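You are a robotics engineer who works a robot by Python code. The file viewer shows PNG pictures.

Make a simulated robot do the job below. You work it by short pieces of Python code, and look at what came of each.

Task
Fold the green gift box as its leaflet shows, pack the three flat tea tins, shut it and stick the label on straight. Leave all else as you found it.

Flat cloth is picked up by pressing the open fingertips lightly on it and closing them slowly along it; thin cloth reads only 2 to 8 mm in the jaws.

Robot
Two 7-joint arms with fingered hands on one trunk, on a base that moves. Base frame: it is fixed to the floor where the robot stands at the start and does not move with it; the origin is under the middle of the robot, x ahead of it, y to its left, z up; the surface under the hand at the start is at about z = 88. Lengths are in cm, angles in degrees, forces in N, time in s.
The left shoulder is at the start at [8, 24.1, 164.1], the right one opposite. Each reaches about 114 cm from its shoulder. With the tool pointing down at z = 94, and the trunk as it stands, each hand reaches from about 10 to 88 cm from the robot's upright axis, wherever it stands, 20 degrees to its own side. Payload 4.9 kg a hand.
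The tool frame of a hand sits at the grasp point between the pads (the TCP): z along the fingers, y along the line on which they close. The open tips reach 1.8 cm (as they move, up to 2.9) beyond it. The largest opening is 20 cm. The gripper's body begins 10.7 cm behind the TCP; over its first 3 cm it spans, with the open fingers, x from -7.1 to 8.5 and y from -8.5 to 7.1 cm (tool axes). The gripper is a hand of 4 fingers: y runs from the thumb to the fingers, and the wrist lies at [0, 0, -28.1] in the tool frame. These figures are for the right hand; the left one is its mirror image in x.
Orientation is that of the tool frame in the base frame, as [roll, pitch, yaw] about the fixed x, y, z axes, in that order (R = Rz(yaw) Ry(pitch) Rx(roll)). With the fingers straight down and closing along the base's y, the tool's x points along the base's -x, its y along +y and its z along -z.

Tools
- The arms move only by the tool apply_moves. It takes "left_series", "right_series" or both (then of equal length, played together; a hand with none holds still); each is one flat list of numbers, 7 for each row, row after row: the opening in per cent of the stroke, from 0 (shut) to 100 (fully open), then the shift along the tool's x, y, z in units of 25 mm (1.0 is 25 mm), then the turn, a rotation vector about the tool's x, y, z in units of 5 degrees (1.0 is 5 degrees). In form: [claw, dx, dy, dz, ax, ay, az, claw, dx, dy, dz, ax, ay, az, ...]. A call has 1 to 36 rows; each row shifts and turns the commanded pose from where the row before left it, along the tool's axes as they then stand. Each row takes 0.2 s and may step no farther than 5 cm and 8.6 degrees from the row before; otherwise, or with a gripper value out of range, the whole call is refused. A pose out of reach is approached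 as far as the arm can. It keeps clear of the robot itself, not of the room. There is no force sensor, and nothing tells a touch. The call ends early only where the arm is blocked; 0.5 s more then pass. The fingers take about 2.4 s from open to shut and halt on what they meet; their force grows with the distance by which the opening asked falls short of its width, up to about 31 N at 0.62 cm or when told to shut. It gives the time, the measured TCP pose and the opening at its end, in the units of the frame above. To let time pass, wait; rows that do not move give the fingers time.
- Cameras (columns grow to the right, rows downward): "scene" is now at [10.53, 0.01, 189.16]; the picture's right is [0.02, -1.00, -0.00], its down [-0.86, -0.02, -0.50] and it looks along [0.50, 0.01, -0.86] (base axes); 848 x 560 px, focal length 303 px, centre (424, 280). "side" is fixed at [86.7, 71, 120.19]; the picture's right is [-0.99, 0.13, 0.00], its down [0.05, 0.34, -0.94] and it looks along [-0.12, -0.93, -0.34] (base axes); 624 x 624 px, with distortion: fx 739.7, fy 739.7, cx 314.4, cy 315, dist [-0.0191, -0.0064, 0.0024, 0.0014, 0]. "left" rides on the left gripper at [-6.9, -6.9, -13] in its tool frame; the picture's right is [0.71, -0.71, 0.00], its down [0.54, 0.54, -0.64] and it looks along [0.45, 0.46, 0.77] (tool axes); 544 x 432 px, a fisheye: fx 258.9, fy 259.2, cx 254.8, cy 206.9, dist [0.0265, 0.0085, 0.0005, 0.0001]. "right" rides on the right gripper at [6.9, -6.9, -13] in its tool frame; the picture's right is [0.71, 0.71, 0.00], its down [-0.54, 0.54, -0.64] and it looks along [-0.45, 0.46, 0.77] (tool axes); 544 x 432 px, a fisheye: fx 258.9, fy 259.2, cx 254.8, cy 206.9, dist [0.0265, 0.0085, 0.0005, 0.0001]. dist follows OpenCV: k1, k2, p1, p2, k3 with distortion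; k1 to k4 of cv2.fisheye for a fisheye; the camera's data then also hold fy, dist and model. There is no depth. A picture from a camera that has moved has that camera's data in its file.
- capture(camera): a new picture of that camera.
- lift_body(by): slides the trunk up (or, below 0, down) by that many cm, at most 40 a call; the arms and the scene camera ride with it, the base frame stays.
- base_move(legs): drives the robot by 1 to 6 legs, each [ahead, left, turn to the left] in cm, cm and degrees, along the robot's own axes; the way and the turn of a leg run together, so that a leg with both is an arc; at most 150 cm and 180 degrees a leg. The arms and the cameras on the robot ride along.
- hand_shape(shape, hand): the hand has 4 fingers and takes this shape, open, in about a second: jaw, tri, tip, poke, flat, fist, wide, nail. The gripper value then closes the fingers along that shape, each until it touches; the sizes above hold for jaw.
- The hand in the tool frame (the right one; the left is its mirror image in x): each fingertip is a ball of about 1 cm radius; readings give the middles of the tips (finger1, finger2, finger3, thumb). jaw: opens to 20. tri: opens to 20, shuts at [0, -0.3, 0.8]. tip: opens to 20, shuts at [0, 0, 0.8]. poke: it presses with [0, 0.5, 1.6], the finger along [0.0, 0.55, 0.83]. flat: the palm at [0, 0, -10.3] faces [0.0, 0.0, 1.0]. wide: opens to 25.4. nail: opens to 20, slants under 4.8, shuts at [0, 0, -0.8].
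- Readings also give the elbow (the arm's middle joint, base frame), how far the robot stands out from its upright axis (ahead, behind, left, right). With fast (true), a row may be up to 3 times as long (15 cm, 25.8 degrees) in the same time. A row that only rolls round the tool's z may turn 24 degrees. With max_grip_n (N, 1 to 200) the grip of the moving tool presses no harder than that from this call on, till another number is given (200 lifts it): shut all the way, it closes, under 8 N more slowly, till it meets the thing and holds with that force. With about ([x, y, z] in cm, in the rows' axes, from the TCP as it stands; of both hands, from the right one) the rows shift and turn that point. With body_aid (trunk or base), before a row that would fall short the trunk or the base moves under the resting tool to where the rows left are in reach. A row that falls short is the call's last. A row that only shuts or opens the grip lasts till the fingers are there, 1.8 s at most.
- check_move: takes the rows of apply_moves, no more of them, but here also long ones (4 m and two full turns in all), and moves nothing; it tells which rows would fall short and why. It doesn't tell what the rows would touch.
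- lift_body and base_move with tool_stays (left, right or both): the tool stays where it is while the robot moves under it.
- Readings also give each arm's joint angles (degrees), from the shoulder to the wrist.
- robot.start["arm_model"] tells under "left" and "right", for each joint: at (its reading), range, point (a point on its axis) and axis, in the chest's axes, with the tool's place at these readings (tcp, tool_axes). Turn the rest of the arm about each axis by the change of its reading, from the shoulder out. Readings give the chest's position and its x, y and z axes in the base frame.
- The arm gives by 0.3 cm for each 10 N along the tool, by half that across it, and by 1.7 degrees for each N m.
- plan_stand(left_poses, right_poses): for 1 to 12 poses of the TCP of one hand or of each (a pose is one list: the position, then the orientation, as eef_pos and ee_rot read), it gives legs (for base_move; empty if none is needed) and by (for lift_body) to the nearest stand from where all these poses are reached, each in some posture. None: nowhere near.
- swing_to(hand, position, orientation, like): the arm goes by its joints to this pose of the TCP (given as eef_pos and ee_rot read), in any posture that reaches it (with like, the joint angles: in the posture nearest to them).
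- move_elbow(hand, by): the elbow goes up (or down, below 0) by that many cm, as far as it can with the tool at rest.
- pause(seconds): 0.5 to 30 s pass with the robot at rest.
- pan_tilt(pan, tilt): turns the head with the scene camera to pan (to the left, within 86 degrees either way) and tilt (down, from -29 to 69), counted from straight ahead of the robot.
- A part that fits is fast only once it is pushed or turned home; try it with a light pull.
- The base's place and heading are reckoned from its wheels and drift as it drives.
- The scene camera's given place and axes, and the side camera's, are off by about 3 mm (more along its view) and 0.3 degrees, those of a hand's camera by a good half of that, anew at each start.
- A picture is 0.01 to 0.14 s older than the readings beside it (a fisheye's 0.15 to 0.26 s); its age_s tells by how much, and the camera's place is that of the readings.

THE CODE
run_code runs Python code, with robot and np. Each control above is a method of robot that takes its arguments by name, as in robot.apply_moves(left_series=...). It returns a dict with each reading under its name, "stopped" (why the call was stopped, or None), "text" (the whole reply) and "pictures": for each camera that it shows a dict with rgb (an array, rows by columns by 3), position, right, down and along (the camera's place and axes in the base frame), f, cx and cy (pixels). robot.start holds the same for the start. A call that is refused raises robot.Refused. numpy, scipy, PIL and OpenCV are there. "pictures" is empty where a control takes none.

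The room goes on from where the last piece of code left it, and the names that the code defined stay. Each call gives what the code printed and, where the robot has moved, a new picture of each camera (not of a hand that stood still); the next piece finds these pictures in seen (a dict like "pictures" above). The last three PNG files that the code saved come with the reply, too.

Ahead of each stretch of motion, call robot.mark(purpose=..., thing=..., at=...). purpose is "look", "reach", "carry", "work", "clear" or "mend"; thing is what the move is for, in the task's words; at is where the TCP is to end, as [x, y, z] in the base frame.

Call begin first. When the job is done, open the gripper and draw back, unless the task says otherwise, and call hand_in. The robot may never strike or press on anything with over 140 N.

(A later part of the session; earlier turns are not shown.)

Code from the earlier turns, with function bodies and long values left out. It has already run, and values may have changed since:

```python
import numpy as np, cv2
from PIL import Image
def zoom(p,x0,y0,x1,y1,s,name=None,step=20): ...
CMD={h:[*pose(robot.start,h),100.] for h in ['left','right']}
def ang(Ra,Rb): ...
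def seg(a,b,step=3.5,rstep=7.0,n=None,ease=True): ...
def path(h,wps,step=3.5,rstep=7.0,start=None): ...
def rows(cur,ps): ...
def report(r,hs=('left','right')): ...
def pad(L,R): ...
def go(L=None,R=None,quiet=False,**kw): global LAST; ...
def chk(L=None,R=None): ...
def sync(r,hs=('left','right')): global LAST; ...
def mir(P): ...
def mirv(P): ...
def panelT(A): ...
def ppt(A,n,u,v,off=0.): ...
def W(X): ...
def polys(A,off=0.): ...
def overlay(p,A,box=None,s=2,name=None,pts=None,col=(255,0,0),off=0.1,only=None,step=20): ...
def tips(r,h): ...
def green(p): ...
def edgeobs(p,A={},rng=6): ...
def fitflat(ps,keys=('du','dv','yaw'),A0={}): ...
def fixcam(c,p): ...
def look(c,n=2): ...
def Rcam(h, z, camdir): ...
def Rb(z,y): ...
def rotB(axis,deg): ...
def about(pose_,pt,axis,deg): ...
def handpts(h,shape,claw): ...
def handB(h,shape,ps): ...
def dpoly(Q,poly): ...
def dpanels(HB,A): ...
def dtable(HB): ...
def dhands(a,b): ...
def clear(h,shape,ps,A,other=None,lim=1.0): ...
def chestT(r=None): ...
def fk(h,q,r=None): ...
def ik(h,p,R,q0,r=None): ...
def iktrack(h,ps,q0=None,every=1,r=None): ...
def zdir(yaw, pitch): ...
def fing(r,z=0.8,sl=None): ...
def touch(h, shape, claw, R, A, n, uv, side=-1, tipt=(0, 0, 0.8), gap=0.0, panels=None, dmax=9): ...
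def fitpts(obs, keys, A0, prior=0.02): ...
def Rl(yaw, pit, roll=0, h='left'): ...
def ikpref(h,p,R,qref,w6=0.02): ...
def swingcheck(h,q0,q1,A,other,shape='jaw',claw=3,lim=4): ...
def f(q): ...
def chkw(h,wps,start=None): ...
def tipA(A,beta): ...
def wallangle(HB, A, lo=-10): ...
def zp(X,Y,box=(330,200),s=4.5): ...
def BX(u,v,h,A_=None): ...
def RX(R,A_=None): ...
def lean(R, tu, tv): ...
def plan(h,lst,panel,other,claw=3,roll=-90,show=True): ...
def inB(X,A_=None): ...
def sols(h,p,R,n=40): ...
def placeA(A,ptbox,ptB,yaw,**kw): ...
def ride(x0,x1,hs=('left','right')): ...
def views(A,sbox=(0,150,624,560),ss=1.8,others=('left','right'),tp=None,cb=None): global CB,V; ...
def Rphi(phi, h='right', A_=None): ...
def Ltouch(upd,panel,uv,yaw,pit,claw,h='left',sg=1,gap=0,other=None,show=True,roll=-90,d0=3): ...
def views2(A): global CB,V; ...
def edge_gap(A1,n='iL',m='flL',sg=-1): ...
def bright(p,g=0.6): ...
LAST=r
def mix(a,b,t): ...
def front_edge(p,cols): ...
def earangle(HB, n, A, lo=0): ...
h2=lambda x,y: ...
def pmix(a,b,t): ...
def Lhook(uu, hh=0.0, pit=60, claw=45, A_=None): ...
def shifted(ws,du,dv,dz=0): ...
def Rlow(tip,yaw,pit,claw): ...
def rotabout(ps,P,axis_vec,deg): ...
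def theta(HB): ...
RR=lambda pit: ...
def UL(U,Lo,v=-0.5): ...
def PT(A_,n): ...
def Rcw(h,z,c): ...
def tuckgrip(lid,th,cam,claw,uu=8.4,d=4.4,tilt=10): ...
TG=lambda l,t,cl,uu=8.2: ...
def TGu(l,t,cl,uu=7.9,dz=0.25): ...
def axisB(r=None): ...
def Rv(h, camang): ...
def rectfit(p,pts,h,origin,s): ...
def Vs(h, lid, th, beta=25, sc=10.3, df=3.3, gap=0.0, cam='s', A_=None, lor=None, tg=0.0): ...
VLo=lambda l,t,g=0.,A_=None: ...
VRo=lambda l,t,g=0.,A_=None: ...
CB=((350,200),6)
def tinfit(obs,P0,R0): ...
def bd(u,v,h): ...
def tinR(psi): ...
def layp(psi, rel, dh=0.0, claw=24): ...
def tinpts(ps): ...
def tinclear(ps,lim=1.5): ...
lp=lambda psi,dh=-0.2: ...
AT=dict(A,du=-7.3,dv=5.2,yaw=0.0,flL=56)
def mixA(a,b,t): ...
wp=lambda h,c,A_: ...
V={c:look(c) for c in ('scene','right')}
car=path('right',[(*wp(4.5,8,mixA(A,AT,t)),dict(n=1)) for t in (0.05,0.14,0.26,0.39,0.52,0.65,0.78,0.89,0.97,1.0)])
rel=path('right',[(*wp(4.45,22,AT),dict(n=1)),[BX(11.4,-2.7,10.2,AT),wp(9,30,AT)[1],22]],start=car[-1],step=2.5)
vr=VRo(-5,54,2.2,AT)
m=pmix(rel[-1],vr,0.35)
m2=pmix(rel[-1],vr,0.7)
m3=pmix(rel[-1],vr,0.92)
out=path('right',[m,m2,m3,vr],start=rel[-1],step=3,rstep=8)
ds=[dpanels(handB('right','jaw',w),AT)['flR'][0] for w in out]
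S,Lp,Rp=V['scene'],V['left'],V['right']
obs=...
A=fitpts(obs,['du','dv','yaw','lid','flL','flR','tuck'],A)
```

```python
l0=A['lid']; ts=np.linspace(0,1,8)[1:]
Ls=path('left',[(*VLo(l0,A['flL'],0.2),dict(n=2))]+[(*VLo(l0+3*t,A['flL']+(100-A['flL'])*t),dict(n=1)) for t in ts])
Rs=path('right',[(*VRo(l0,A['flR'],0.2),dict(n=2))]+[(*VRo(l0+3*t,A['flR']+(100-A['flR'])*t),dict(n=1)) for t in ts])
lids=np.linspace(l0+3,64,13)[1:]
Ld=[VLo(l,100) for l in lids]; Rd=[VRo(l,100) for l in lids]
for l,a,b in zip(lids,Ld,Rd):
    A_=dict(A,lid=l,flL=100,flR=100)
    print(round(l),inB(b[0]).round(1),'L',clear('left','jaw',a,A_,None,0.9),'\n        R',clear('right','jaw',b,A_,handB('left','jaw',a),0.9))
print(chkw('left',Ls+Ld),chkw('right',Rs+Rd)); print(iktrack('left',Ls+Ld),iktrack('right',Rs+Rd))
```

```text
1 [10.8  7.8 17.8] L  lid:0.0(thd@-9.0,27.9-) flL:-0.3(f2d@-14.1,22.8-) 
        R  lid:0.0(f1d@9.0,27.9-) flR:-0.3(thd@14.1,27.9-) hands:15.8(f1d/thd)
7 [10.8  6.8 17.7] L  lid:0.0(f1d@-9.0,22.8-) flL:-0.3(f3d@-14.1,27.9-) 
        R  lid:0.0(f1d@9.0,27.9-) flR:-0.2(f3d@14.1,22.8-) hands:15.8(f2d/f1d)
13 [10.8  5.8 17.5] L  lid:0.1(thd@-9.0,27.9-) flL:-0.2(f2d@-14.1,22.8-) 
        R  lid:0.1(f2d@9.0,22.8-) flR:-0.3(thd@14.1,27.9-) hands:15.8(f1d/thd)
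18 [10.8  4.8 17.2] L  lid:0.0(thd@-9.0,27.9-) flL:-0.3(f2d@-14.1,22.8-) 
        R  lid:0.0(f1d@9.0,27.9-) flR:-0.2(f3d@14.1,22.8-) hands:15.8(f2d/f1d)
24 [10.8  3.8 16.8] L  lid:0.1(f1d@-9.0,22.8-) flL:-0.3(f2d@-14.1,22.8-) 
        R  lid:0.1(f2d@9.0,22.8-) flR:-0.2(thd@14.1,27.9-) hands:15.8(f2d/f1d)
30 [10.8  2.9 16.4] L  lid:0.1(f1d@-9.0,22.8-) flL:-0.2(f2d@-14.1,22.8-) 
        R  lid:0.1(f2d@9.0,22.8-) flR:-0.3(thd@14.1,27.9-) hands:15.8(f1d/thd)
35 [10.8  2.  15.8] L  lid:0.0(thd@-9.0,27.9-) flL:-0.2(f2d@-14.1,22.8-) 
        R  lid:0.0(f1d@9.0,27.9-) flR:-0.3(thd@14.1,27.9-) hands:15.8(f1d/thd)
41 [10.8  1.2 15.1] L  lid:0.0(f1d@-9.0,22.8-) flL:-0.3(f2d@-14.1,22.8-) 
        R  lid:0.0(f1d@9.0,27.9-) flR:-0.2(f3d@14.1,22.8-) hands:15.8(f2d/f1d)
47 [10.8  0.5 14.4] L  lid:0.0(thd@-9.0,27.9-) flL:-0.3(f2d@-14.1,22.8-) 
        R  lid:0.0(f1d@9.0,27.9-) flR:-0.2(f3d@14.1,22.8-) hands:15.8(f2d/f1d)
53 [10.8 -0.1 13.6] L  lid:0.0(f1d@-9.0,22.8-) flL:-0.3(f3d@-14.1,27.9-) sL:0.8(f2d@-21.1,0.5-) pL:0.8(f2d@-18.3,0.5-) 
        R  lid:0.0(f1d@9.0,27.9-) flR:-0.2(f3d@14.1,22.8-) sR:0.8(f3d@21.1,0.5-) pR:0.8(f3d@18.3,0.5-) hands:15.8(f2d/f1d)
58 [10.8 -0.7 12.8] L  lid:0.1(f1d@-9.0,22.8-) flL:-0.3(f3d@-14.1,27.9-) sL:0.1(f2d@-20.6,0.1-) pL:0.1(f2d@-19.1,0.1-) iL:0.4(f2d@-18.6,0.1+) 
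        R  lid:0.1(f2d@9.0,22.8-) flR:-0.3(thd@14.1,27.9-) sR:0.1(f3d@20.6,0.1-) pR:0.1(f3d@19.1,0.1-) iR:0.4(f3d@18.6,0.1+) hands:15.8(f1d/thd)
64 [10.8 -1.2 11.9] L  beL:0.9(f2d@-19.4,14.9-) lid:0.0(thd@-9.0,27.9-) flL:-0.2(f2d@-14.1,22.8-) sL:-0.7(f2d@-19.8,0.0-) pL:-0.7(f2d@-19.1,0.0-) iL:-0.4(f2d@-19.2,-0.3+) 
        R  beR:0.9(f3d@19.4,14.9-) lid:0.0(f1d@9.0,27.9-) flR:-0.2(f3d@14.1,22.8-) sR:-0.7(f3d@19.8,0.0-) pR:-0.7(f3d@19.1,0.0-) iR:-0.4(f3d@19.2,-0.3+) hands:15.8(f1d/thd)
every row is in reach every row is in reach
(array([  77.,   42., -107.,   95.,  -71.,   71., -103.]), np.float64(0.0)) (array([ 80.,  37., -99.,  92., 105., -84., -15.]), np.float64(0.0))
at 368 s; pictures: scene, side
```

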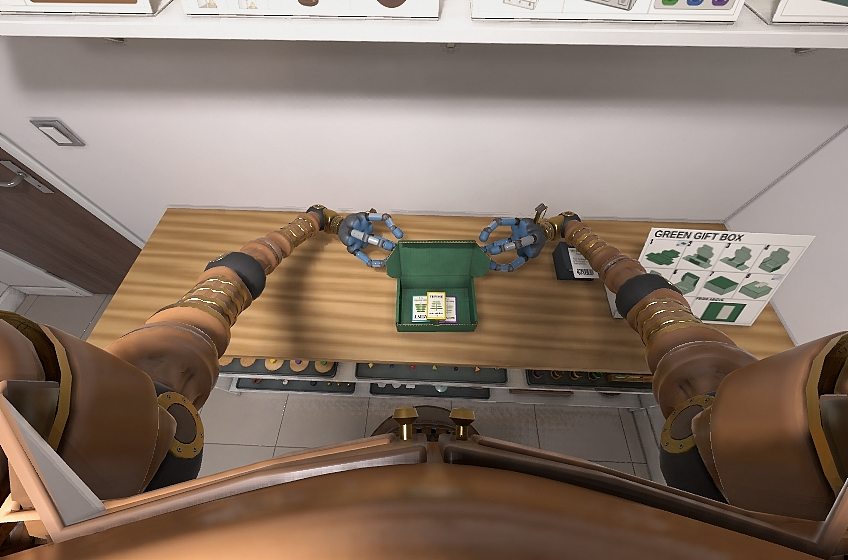

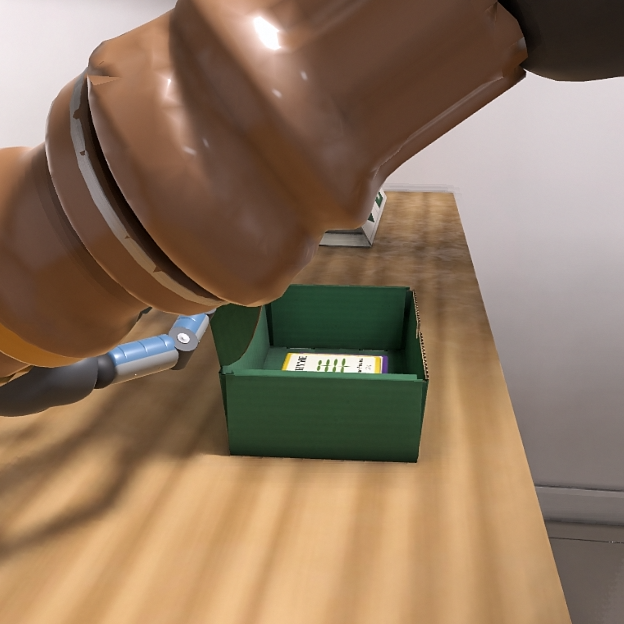

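```python
robot.mark(purpose='work',thing='lid flaps of the green gift box',at=list(map(float,Rs[-1][0])))
r=go(Ls,Rs,max_grip_n=200)
for h in ('left','right'): print(h,inB(tips(r,h)).round(2))
A.update(lid=l0+3,flL=100,flR=100); views2(A)
```

```text
left tcp [-19.02  13.43  17.81] err [-0.05 -0.06  0.05] rot err 0.4 gap 5.33 jaw q [44.6, 47.8, -91.6, 56.8, -34.6, 94.4, -60.3]
right tcp [ 2.65 14.1  17.65] err [ 0.01 -0.21 -0.11] rot err 0.5 gap 5.3 jaw q [43.2, 47.9, -86.9, 51.1, 141.8, -102.1, 29.4]
t 369.8 stopped None chest [28.32, 20.33, 152.5]
left [[ -9.09  10.34  14.98]
 [-11.22   5.61  15.58]
 [-11.24   6.5   20.69]
 [ -9.06  11.03  20.02]]
right [[ 9.03 10.91 19.87]
 [ 9.09 10.12 14.81]
 [11.2   5.6  15.49]
 [11.09  6.31 20.52]]
scene crop ((350, 230), 6)
at 370 s; pictures: scene, right, left, side, a.png, b.png, c.png
```

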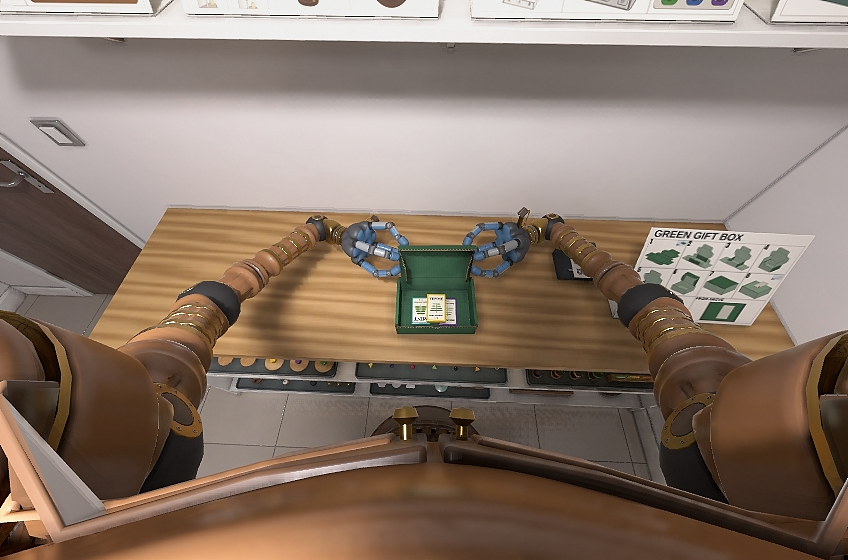

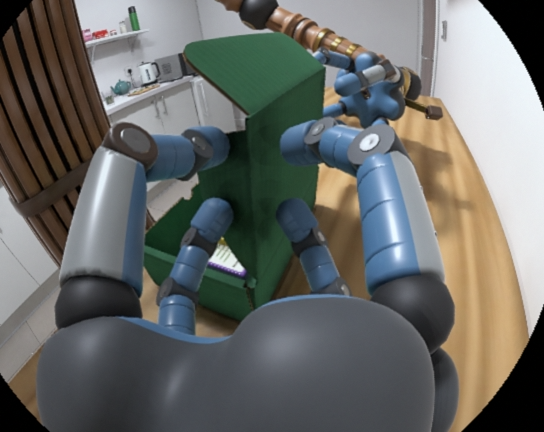

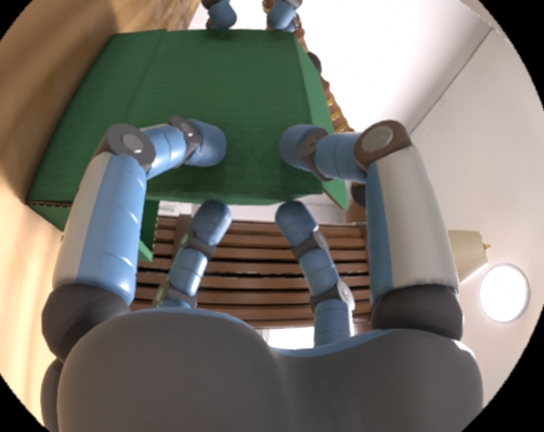

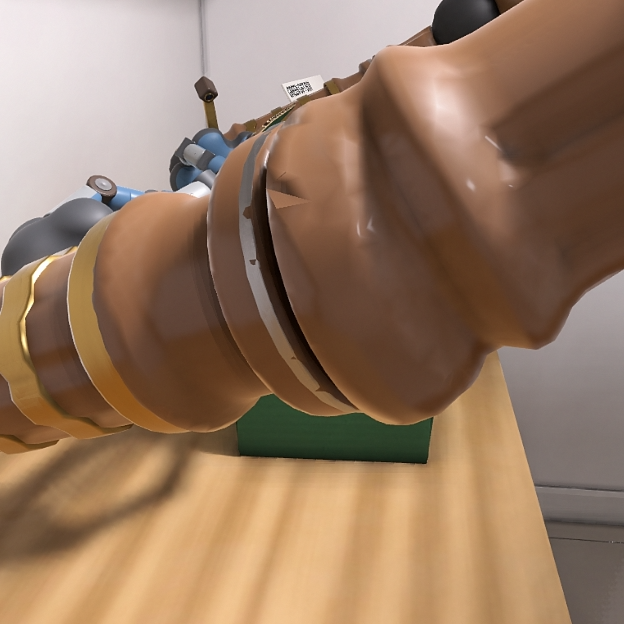

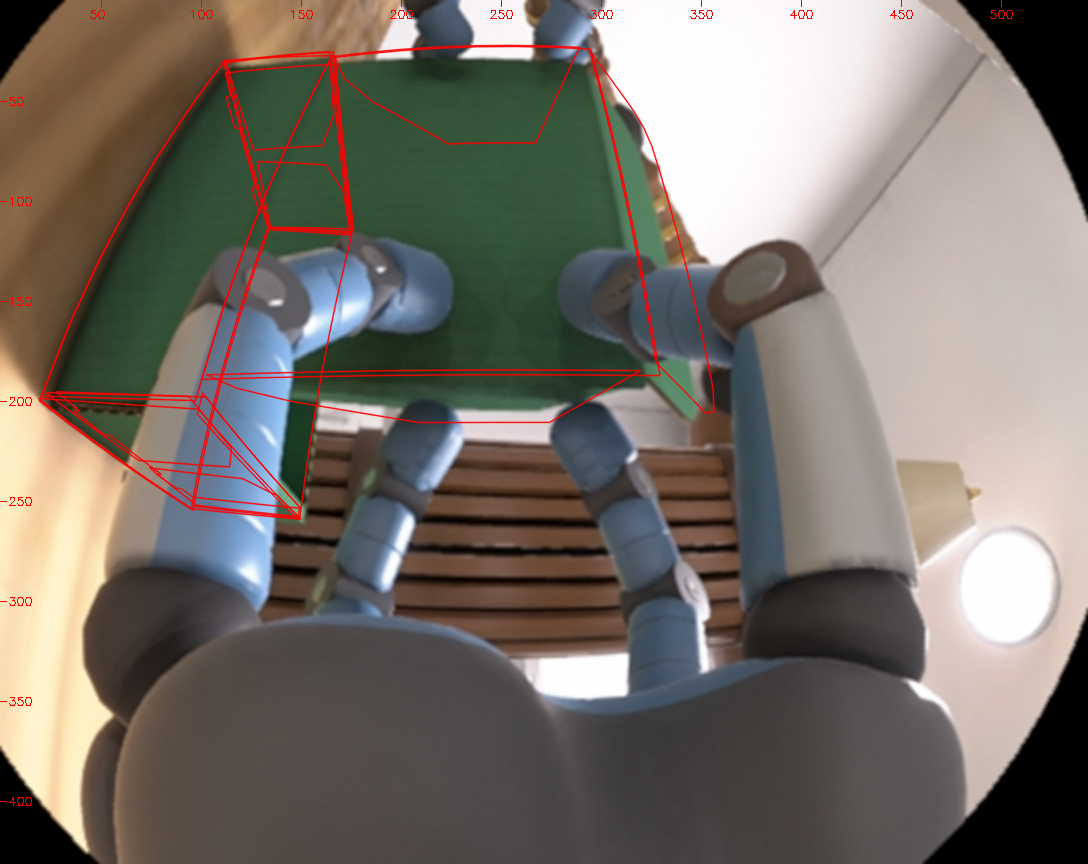

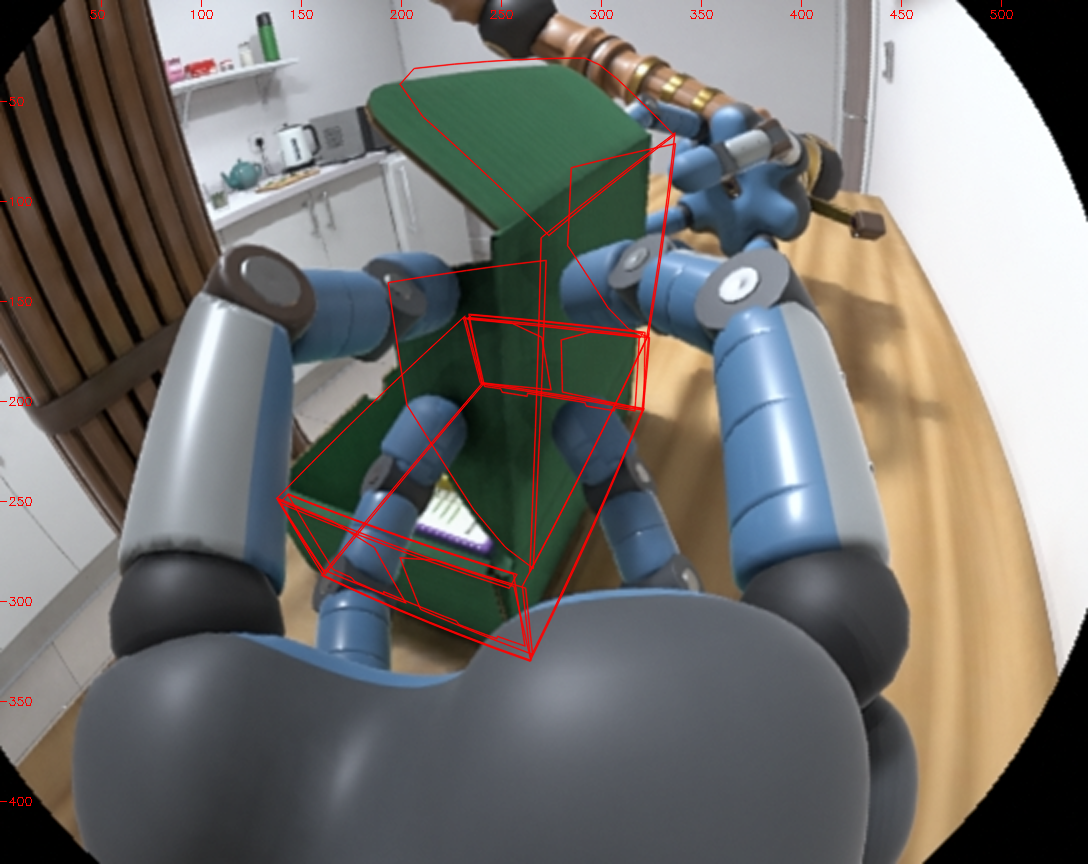

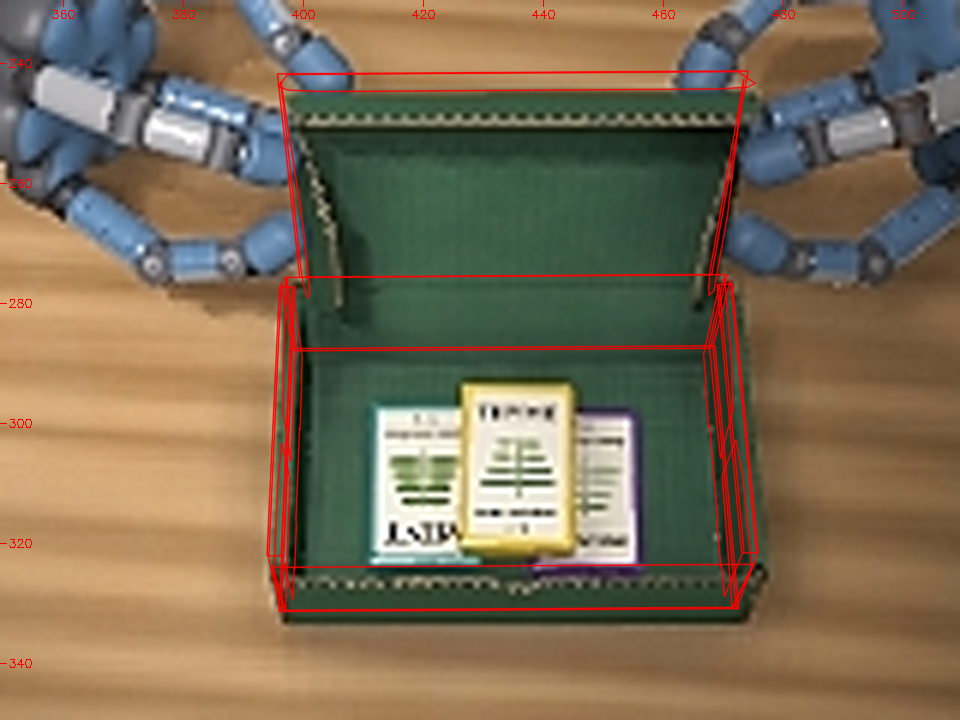

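```python
S,Lp,Rp=V['scene'],V['left'],V['right']
obs=[(Rp,'lid',(10.8,30.05),h2(497,234)),(Rp,'lid',(-10.8,30.05),h2(650,135)),(Rp,'lid',(10.8,15.05),h2(505,566)),(Rp,'tuck',(9.8,36.2),h2(368,103)),
 (Lp,'lid',(-10.8,30.05),h2(645,388)),(Lp,'lid',(10.8,30.05),h2(586,63)),(Lp,'base',(11.85,7.7),h2(230,67)),(Lp,'base',(-11.85,7.7),h2(54,405)),(Lp,'flL',(-17.2,27.1),h2(548,405)),(Lp,'sL',(-19.2,-7.7),h2(304,520)),
 (S,'base',(-11.85,-7.7),zp(282,623,*CB)),(S,'base',(11.85,-7.7),zp(747,621,*CB)),(S,'flR',(17.2,21.6),zp(697,308,*CB)),(S,'flL',(-17.2,21.6),zp(340,306,*CB))]
A2=fitpts(obs,['du','dv','yaw','lid','flL','flR','tuck','back'],A); print(A2)
a=zoom(S,530,220,650,310,6); b=zoom(V['side'],240,50,360,140,6); Image.fromarray(np.hstack([a,b])).save('c.png')
overlay(Lp,A2,None,2,'a.png',step=50); overlay(Rp,A2,None,2,'b.png',step=50)
for h in ('left','right'):
    M,o=PT(A2,'lid'); print(h,((tips(LAST,h)-o)@M).round(2))
```

```text
resid [ 2.3  1.7  2.1 -1.6 -0.6 -0.1 -3.6 -1.6 -0.6  0.2 -0.9 -0.6 -2.1  0.6
 -1.4  1.2 -2.7 -0.3 -0.5 -0.4  0.1  1.1 -0.6  0.4  0.  -0.1 -0.8  0.9]
{'du': -7.62, 'dv': 4.2, 'yaw': 2.54, 'front': 86.23, 'back': 90.1, 'lid': -8.48, 'beL': 90, 'feL': 90, 'sL': 90, 'pL': 90, 'tuck': 55.58, 'flR': 110.15, 'iL': 90, 'flL': 110.98, 'sR': 90, 'pR': 90, 'iR': 90, 'feR': 90, 'beR': 90}
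left [[ -9.19  23.01  -2.46]
 [-11.35  22.92   2.29]
 [-11.37  28.1    2.16]
 [ -9.16  28.09  -2.42]]
right [[ 8.93 27.91 -2.21]
 [ 8.99 22.78 -2.16]
 [11.07 22.8   2.42]
 [10.96 27.88  2.46]]
at 370 s; pictures: c.png, a.png, b.png
```

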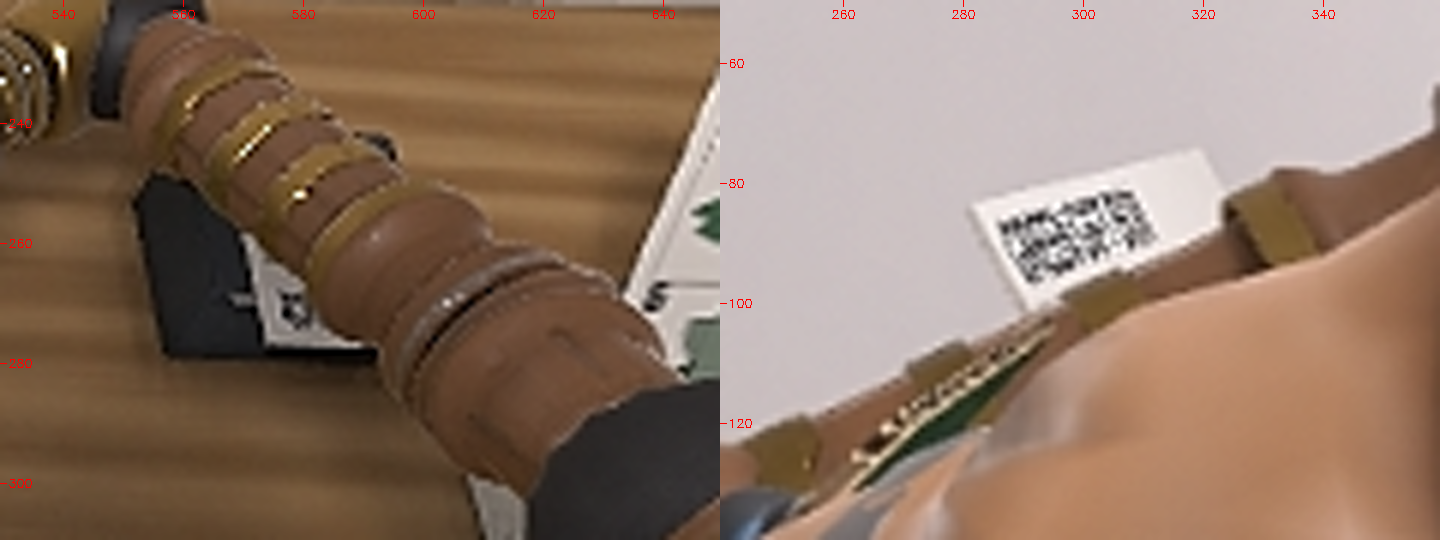

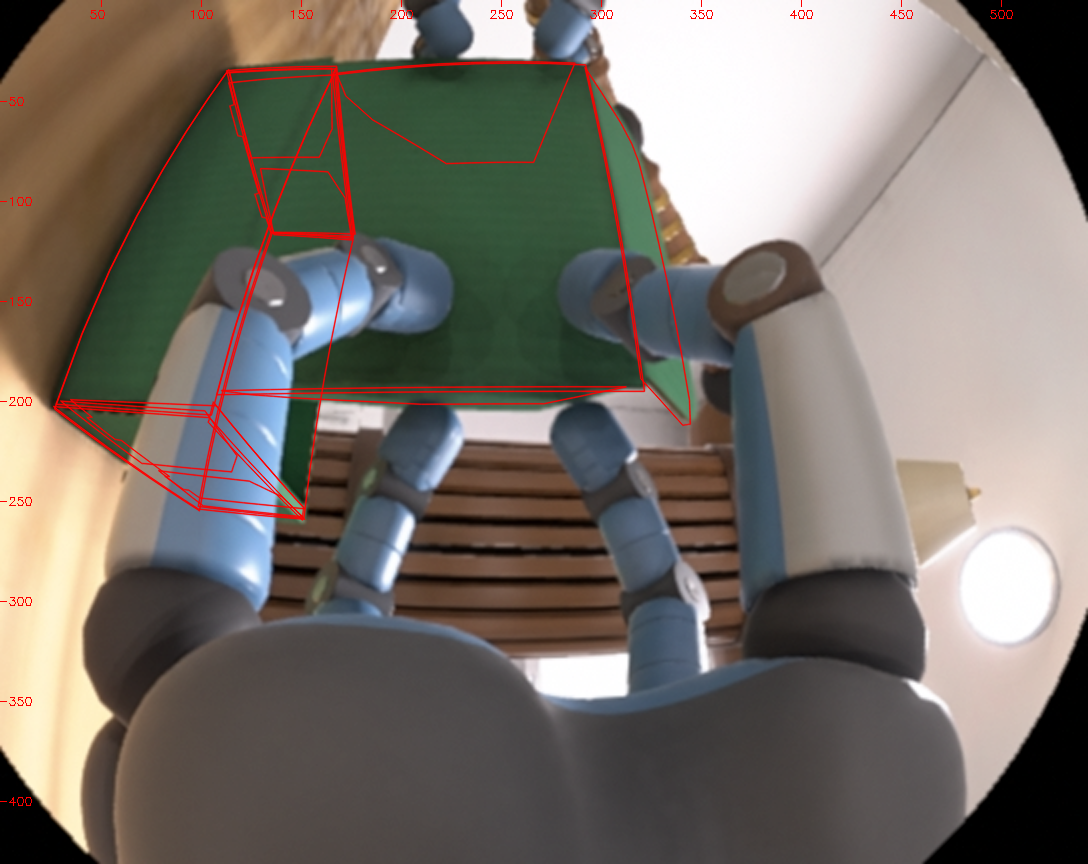

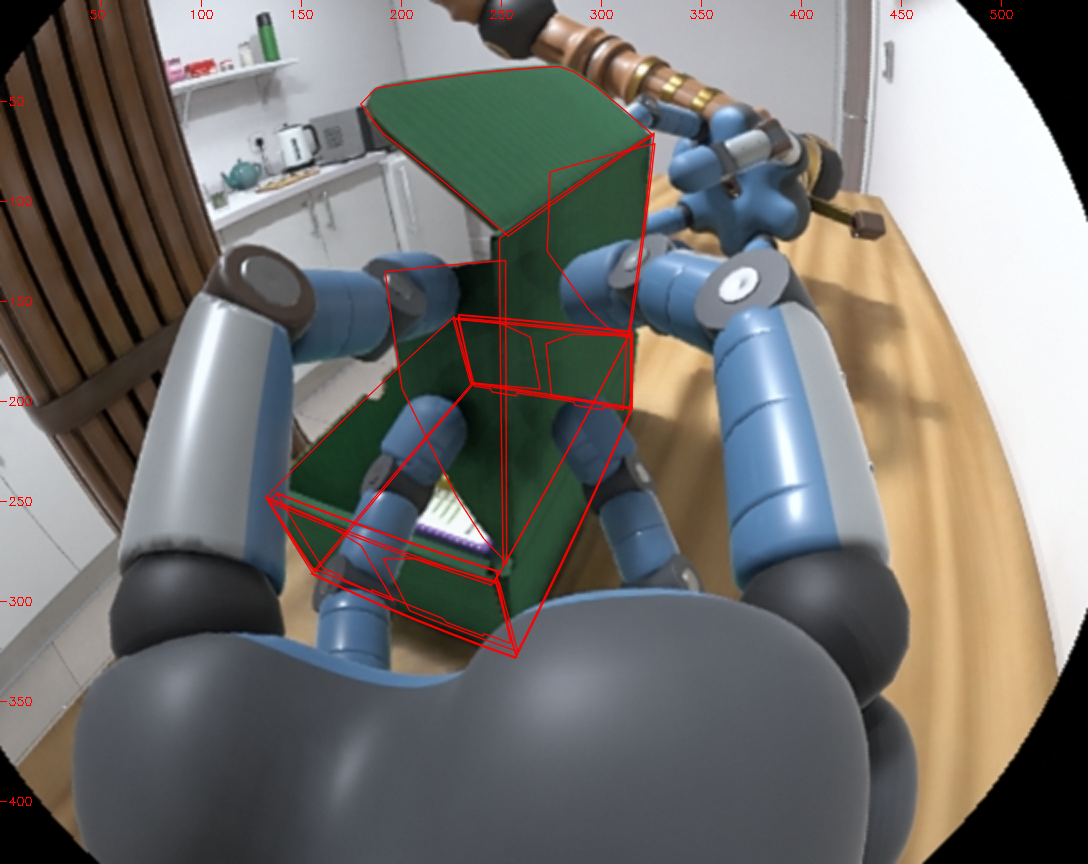

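```python
A=A2
M,o=PT(A,'lid'); Hg=o+M@np.array([0,15.05,0]); ax=M[:,0]; print(inB(Hg),inB(Hg+ax)-inB(Hg))
L0=list(CMD['left']); R0_=list(CMD['right'])
def sw(ps,d): return rotabout(ps,Hg,ax,d)
print(inB(sw(R0_,30)[0]))
ds=[3,8,14,20,26,32,36]
Ls=[sw(L0,d) for d in ds]; Rs=[sw(R0_,d) for d in ds]
robot.mark(purpose='work',thing='lid of the green gift box',at=list(map(float,sw(R0_,65)[0])))
r=go(Ls,Rs)
A_=dict(A,lid=A['lid']+36); views2(A_)
```

```text
[2.83661983e-14 7.68717184e+00 7.46998881e+00] [1.00000000e+00 7.10542736e-15 0.00000000e+00]
[10.70011734  4.2325813  17.35798449]
left tcp [-18.52   7.08  17.08] err [0.16 0.03 0.06] rot err 0.1 gap 5.25 jaw q [62.9, 46.4, -98.6, 83.9, -53.6, 80.8, -79.6]
right tcp [ 2.9   7.83 16.88] err [-0.03 -0.06 -0.06] rot err 0.2 gap 5.29 jaw q [63.2, 44.1, -92.6, 79.2, 123.1, -90.4, 9.0]
t 371.7 stopped None chest [28.13, 20.19, 152.61]
scene crop ((350, 230), 6)
at 372 s; pictures: scene, right, left, side, a.png, b.png, c.png
```

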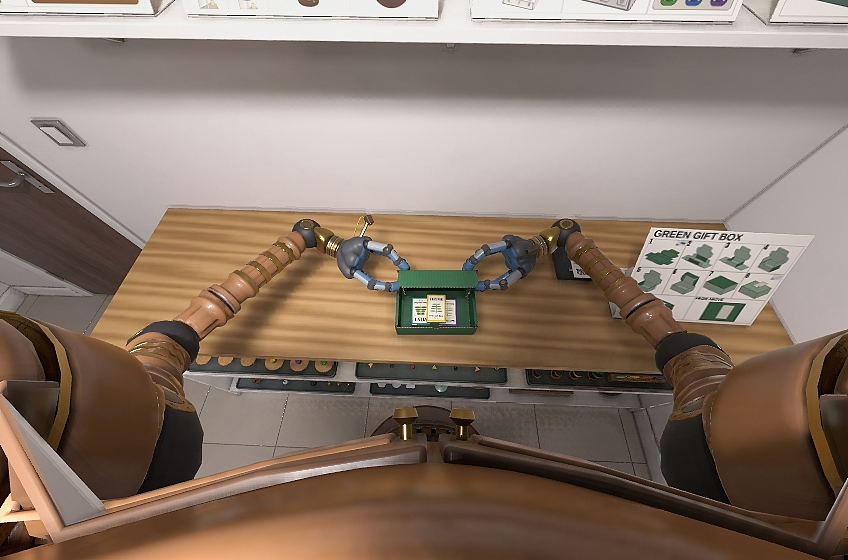

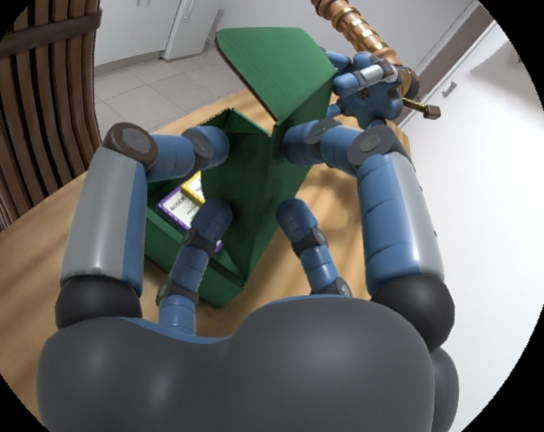

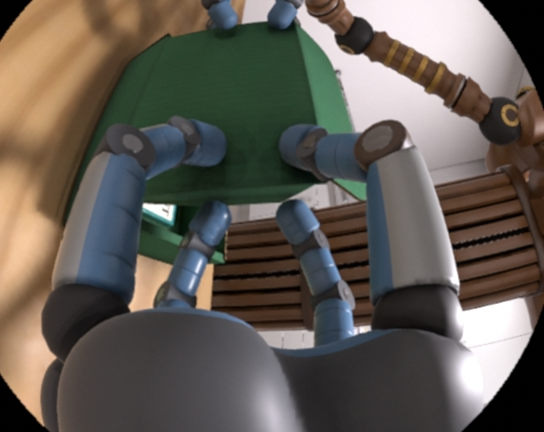

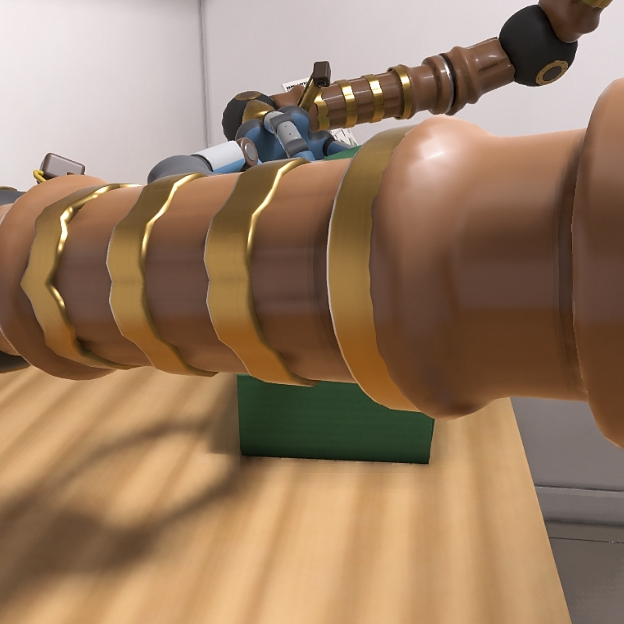

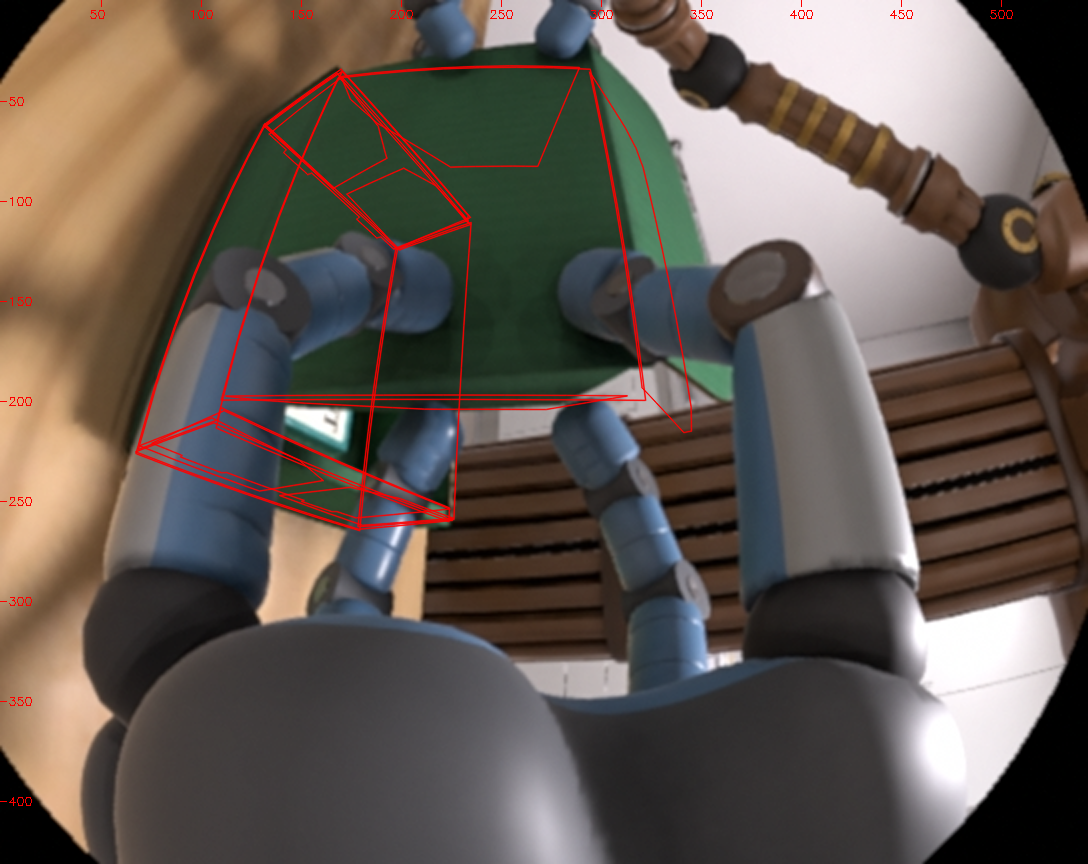

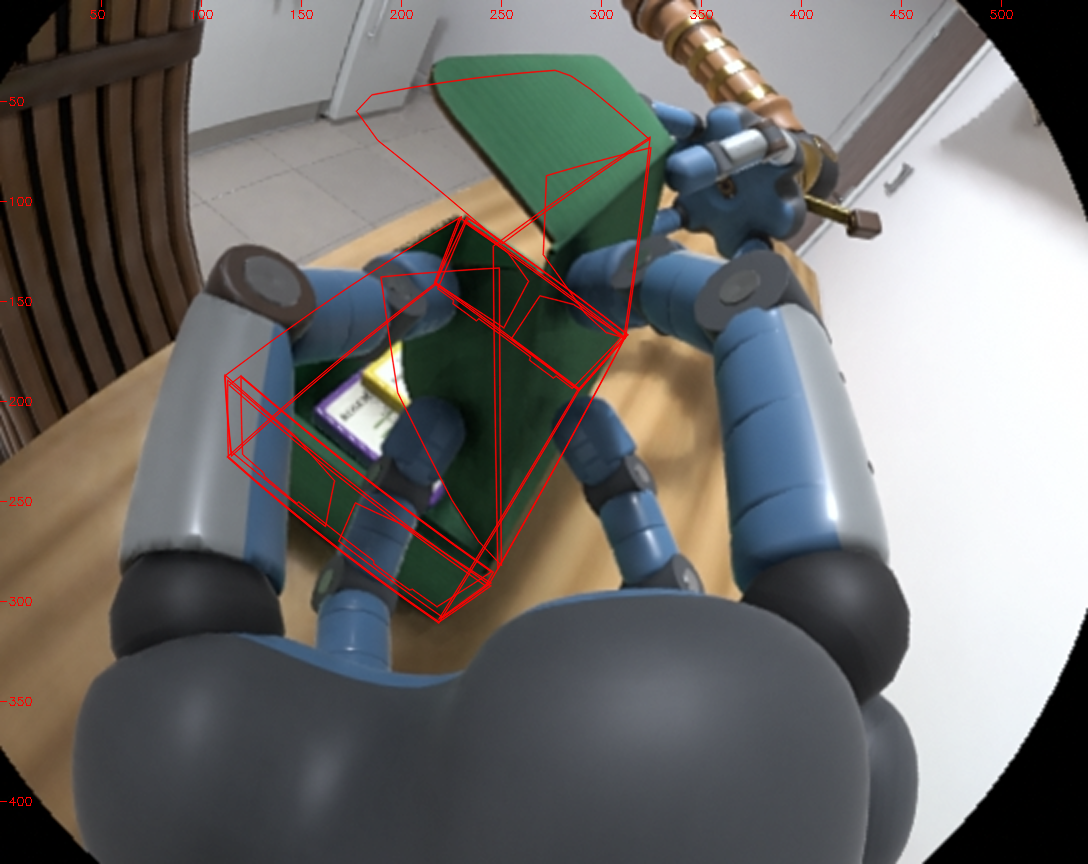

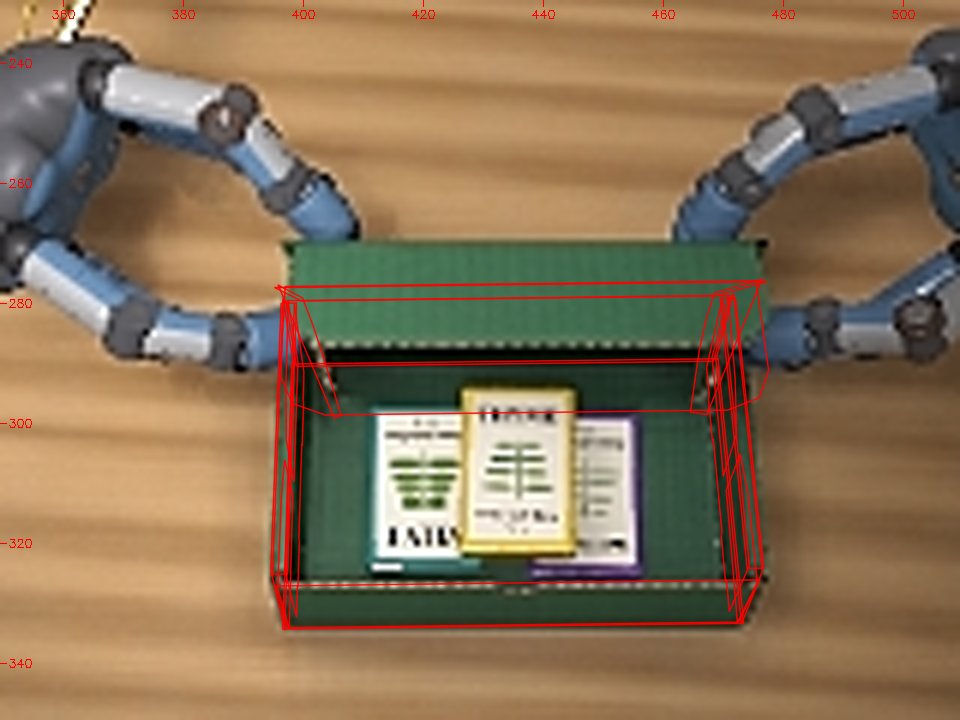

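```python
S,Lp,Rp=V['scene'],V['left'],V['right']
obs=[(Rp,'lid',(10.8,30.05),h2(551,250)),(Rp,'lid',(-10.8,30.05),h2(672,137)),(Rp,'lid',(10.8,15.05),h2(490,566)),(Rp,'tuck',(9.8,36.2),h2(432,75)),(Rp,'base',(11.85,7.7),h2(438,613)),(Rp,'sL',(-19.2,-7.7),h2(462,217)),
 (Lp,'lid',(10.8,30.05),h2(595,45)),(Lp,'sR',(19.2,7.7),h2(338,67)),(Lp,'base',(11.85,7.7),h2(260,125)),(Lp,'base',(-11.85,7.7),h2(128,445)),(Lp,'sL',(-19.2,-7.7),h2(450,522)),
 (S,'base',(-11.85,-7.7),zp(282,627,*CB)),(S,'base',(11.85,-7.7),zp(746,623,*CB)),(S,'lid',(10.8,30.05),zp(767,241,*CB)),(S,'lid',(-10.8,30.05),zp(283,242,*CB)),(S,'flR',(17.2,27.1),zp(712,380,*CB)),(S,'flL',(-17.2,27.1),zp(328,380,*CB))]
A3=fitpts(obs,['du','dv','yaw','lid','flL','flR','tuck','back'],A_); print(A3); phi=180-A3['back']-A3['lid']; print('phi',phi)
for h in ('left','right'):
    M,o=PT(A3,'lid'); print(h,((tips(LAST,h)-o)@M).round(2))
D=36+phi-31.5; print(D)
ds=np.linspace(36,D,9)[1:]
Ls=[sw(L0,d) for d in ds]; Rs=[sw(R0_,d) for d in ds]
for d,a,b in list(zip(ds,Ls,Rs))[-3:]:
    A_=dict(A3,lid=A3['lid']+d-36); print(round(d),'L',clear('left','jaw',a,A_,None,0.9),'\n   R',clear('right','jaw',b,A_,None,0.9))
print(chkw('left',Ls),chkw('right',Rs))
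```

```text
resid [ 1.2  1.8  2.8  1.8  1.  -1.5 -3.2 -2.8 -0.4  4.2  3.1 -0.6 -1.4 -1.1
  0.9  0.1  1.  -0.8  1.5  3.6 -0.3  0.1 -0.3 -0.  -0.9  0.  -0.5  0.2
 -1.8  0.7 -0.4  1.2  0.5  1.3]
{'du': -7.7, 'dv': 4.27, 'yaw': 2.24, 'front': 86.23, 'back': 93.13, 'lid': 17.04, 'beL': 90, 'feL': 90, 'sL': 90, 'pL': 90, 'tuck': 50.88, 'flR': 109.75, 'iL': 90, 'flL': 112.15, 'sR': 90, 'pR': 90, 'iR': 90, 'feR': 90, 'beR': 90}
phi 69.83000000000001
left [[ -8.95  23.19  -1.79]
 [-11.16  22.63   2.85]
 [-11.01  27.72   3.45]
 [ -8.76  28.35  -1.11]]
right [[ 8.84 28.24 -0.96]
 [ 9.   23.03 -1.6 ]
 [11.07 22.42  3.05]
 [11.01 27.43  3.67]]
74.33000000000001
65 L  lid:-0.2(thd@-9.0,28.2-) flL:0.3(f2d@-13.3,22.4-) tuck:0.9(thd@-9.5,27.9+) 
   R  lid:-0.3(f1d@9.0,28.1-) flR:0.1(f3d@13.5,22.3-) sR:0.9(f3d@21.2,0.5-) pR:0.9(f3d@18.4,0.5-)
70 L  lid:-0.2(thd@-9.0,28.1-) flL:0.3(f2d@-13.4,22.4-) tuck:0.9(thd@-9.4,27.9+) sL:0.5(f2d@-20.9,-0.1-) pL:0.5(f2d@-19.0,-0.1-) iL:0.8(f2d@-18.3,-0.1+) 
   R  lid:-0.3(f1d@9.0,28.0-) flR:0.1(f3d@13.5,22.3-) sR:0.3(f3d@20.6,0.3-) pR:0.3(f3d@18.4,0.3-) iR:0.6(f3d@18.4,0.0+)
74 L  lid:-0.2(thd@-9.0,28.1-) flL:0.3(f2d@-13.4,22.4-) tuck:0.9(thd@-9.4,27.9+) sL:-0.1(f2d@-20.3,-0.2-) pL:-0.1(f2d@-19.0,-0.2-) iL:0.1(f2d@-18.7,-0.5+) 
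   R  lid:-0.3(f1d@9.0,28.0-) flR:0.1(f3d@13.5,22.2-) sR:-0.3(f3d@20.2,-0.1-) pR:-0.3(f3d@19.2,-0.1-) iR:-0.1(f3d@18.8,-0.4+)
every row is in reach every row is in reach
at 372 s; pictures: scene, side
```

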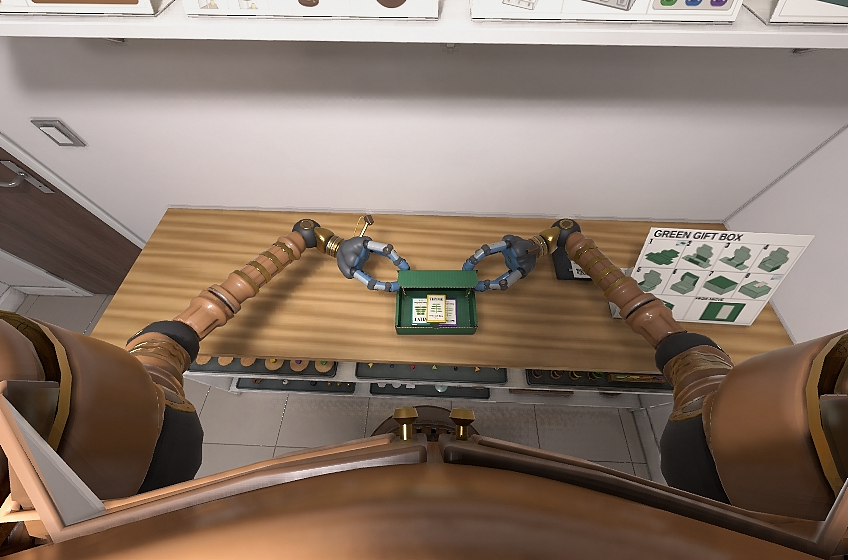

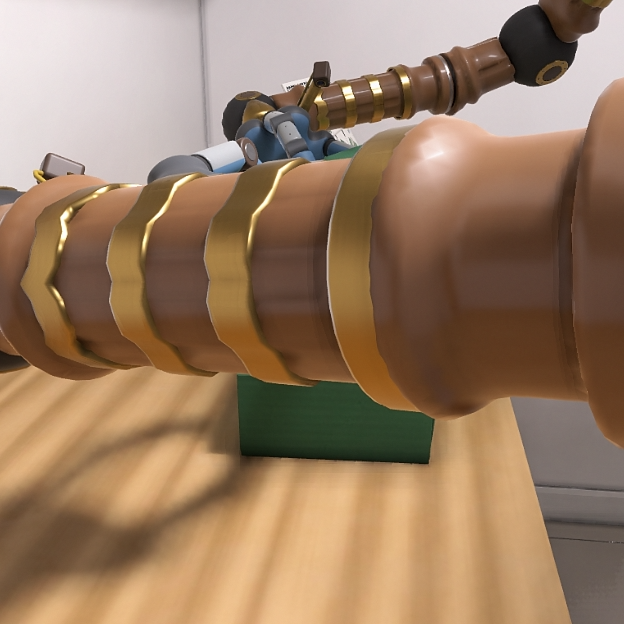

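```python
A=A3
def tipsof(h,ps):
    r=1+ps[2]/10; sx=1 if h=='right' else -1
    return ps[0]+np.array([[sx*r,0,.8],[0,r,.8],[-sx*r,0,.8],[0,-r,.8]])@ps[1].T
print('now L cmd tips',inB(tipsof('left',CMD['left'])).round(2)); print('meas',inB(tips(LAST,'left')).round(2))
for d in (70,74,77): print(d,inB(tipsof('left',sw(L0,d))).round(2).tolist(),'\n  ',inB(tipsof('right',sw(R0_,d))).round(2).tolist())
def phi_of(T,A_=None):   # lid angle at which a tip centre T (box frame) touches the lid's top
    a=A_ or A; M,o=PT(a,'lid'); H=inB(o+M@np.array([0,15.05,0]),a); dv=H[1]-T[1]; dh=T[2]-H[2]
    return np.degrees(np.arctan2(dh,dv)-np.arcsin(0.97/np.hypot(dh,dv)))
print([round(phi_of(inB(tipsof('left',sw(L0,d)))[3]),1) for d in (36,70,74,77)])
```

```text
now L cmd tips [[ -9.05   6.19  15.68]
 [-11.25   2.05  13.48]
 [-11.23  -0.38  18.05]
 [ -9.04   3.75  20.24]]
meas [[ -8.95   6.17  15.71]
 [-11.16   2.01  13.59]
 [-11.01  -0.31  18.17]
 [ -8.76   3.76  20.32]]
70 [[-9.03, 1.83, 13.51], [-11.24, -0.37, 9.38], [-11.21, -4.94, 11.8], [-9.0, -2.74, 15.93]] 
   [[8.99, -2.68, 15.82], [8.96, 1.89, 13.4], [11.13, -0.3, 9.24], [11.16, -4.87, 11.66]]
74 [[-9.03, 1.43, 13.09], [-11.24, -0.48, 8.82], [-11.21, -5.21, 10.92], [-9.0, -3.3, 15.19]] 
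   [[8.99, -3.24, 15.08], [8.96, 1.49, 12.98], [11.13, -0.41, 8.68], [11.16, -5.13, 10.78]]
77 [[-9.03, 1.14, 12.76], [-11.24, -0.54, 8.4], [-11.21, -5.37, 10.24], [-9.0, -3.69, 14.61]] 
   [[8.99, -3.62, 14.5], [8.96, 1.21, 12.65], [11.13, -0.46, 8.26], [11.16, -5.29, 10.1]]
[np.float64(70.3), np.float64(35.9), np.float64(31.9), np.float64(28.8)]
at 372 s; pictures: none, as the robot has not moved
```

```python
def hinge(A_=None):
    a=A_ or A; M,o=PT(a,'lid'); return o+M@np.array([0,15.05,0]),M[:,0]
def VF(h,phi,claw,ulow,sc=10.3,beta=25,A_=None,gap=0.):
    a=A_ or A; sg=1 if h=='right' else -1; M,o=PT(dict(a,lid=180-a['back']-phi),'lid'); b=np.radians(beta); side=(1+claw/10)*2**.5
    top=o+M@np.array([sg*(ulow-side*np.sin(b)),15.05+sc,-(0.97+gap)])
    z=M@np.array([-sg*np.cos(b),0,np.sin(b)]); n=M@np.array([-sg*np.sin(b),0,-np.cos(b)]); c=M[:,1] if h=='right' else n
    return [top-side/2*n-0.8*z,Rcw(h,z,c),claw]
LF=VF('left',31.5,29.5,11.6); print(inB(tipsof('left',LF)).round(2),ang(LF[1],sw(L0,74)[1]))
ds=[40,46,52,58,63,67.5,71,73,73]; ts=[0,0,0,0,0.1,0.3,0.6,0.9,1]
Ls=[pmix(sw(L0,d),sw(LF,d-73),t) for d,t in zip(ds,ts)]; Rs=[sw(R0_,d) for d in ds]
for w in Ls[-5:]: T=inB(tipsof('left',w)); print(T[1].round(2),round(phi_of(T[3]),1),round(phi_of(T[0]),1))
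r=go(Ls,Rs)
for h in ('left','right'): print(h,inB(tips(r,h)).round(2))
A.update(lid=180-A['back']-31.5,flL=92,flR=100); views2(A)
```

```text
[[ -9.24   1.4   12.21]
 [-11.6   -1.24   7.89]
 [-11.6   -6.    10.81]
 [ -9.24  -3.36  15.13]] 7.589976975328806
[-11.27  -0.17  10.23] 42.9 47.6
[-11.35  -0.54   9.42] 38.0 41.8
[-11.46  -0.88   8.61] 34.1 36.3
[-11.56  -1.16   8.  ] 31.6 32.2
[-11.6   -1.24   7.89] 31.5 31.5
left tcp [-18.94   1.89  12.11] err [-0.19  0.18  0.31] rot err 0.5 gap 5.76 jaw q [80.1, 42.6, -109.5, 98.1, -70.6, 71.3, -101.5]
right tcp [ 3.1   3.11 12.3 ] err [-0.04  0.01 -0.05] rot err 0.3 gap 5.29 jaw q [83.9, 37.8, -103.0, 96.3, 104.4, -81.7, -17.6]
t 374.1 stopped None chest [28.06, 20.2, 152.43]
left [[ -9.46   1.49  12.55]
 [-11.72  -0.95   8.79]
 [-11.74  -5.69  11.13]
 [ -9.36  -3.18  15.44]]
right [[ 8.92 -3.11 15.07]
 [ 9.01  1.56 12.94]
 [11.15 -0.43  8.93]
 [11.03 -4.99 10.91]]
scene crop ((350, 230), 6)
at 374 s; pictures: scene, right, left, side, a.png, b.png, c.png
```

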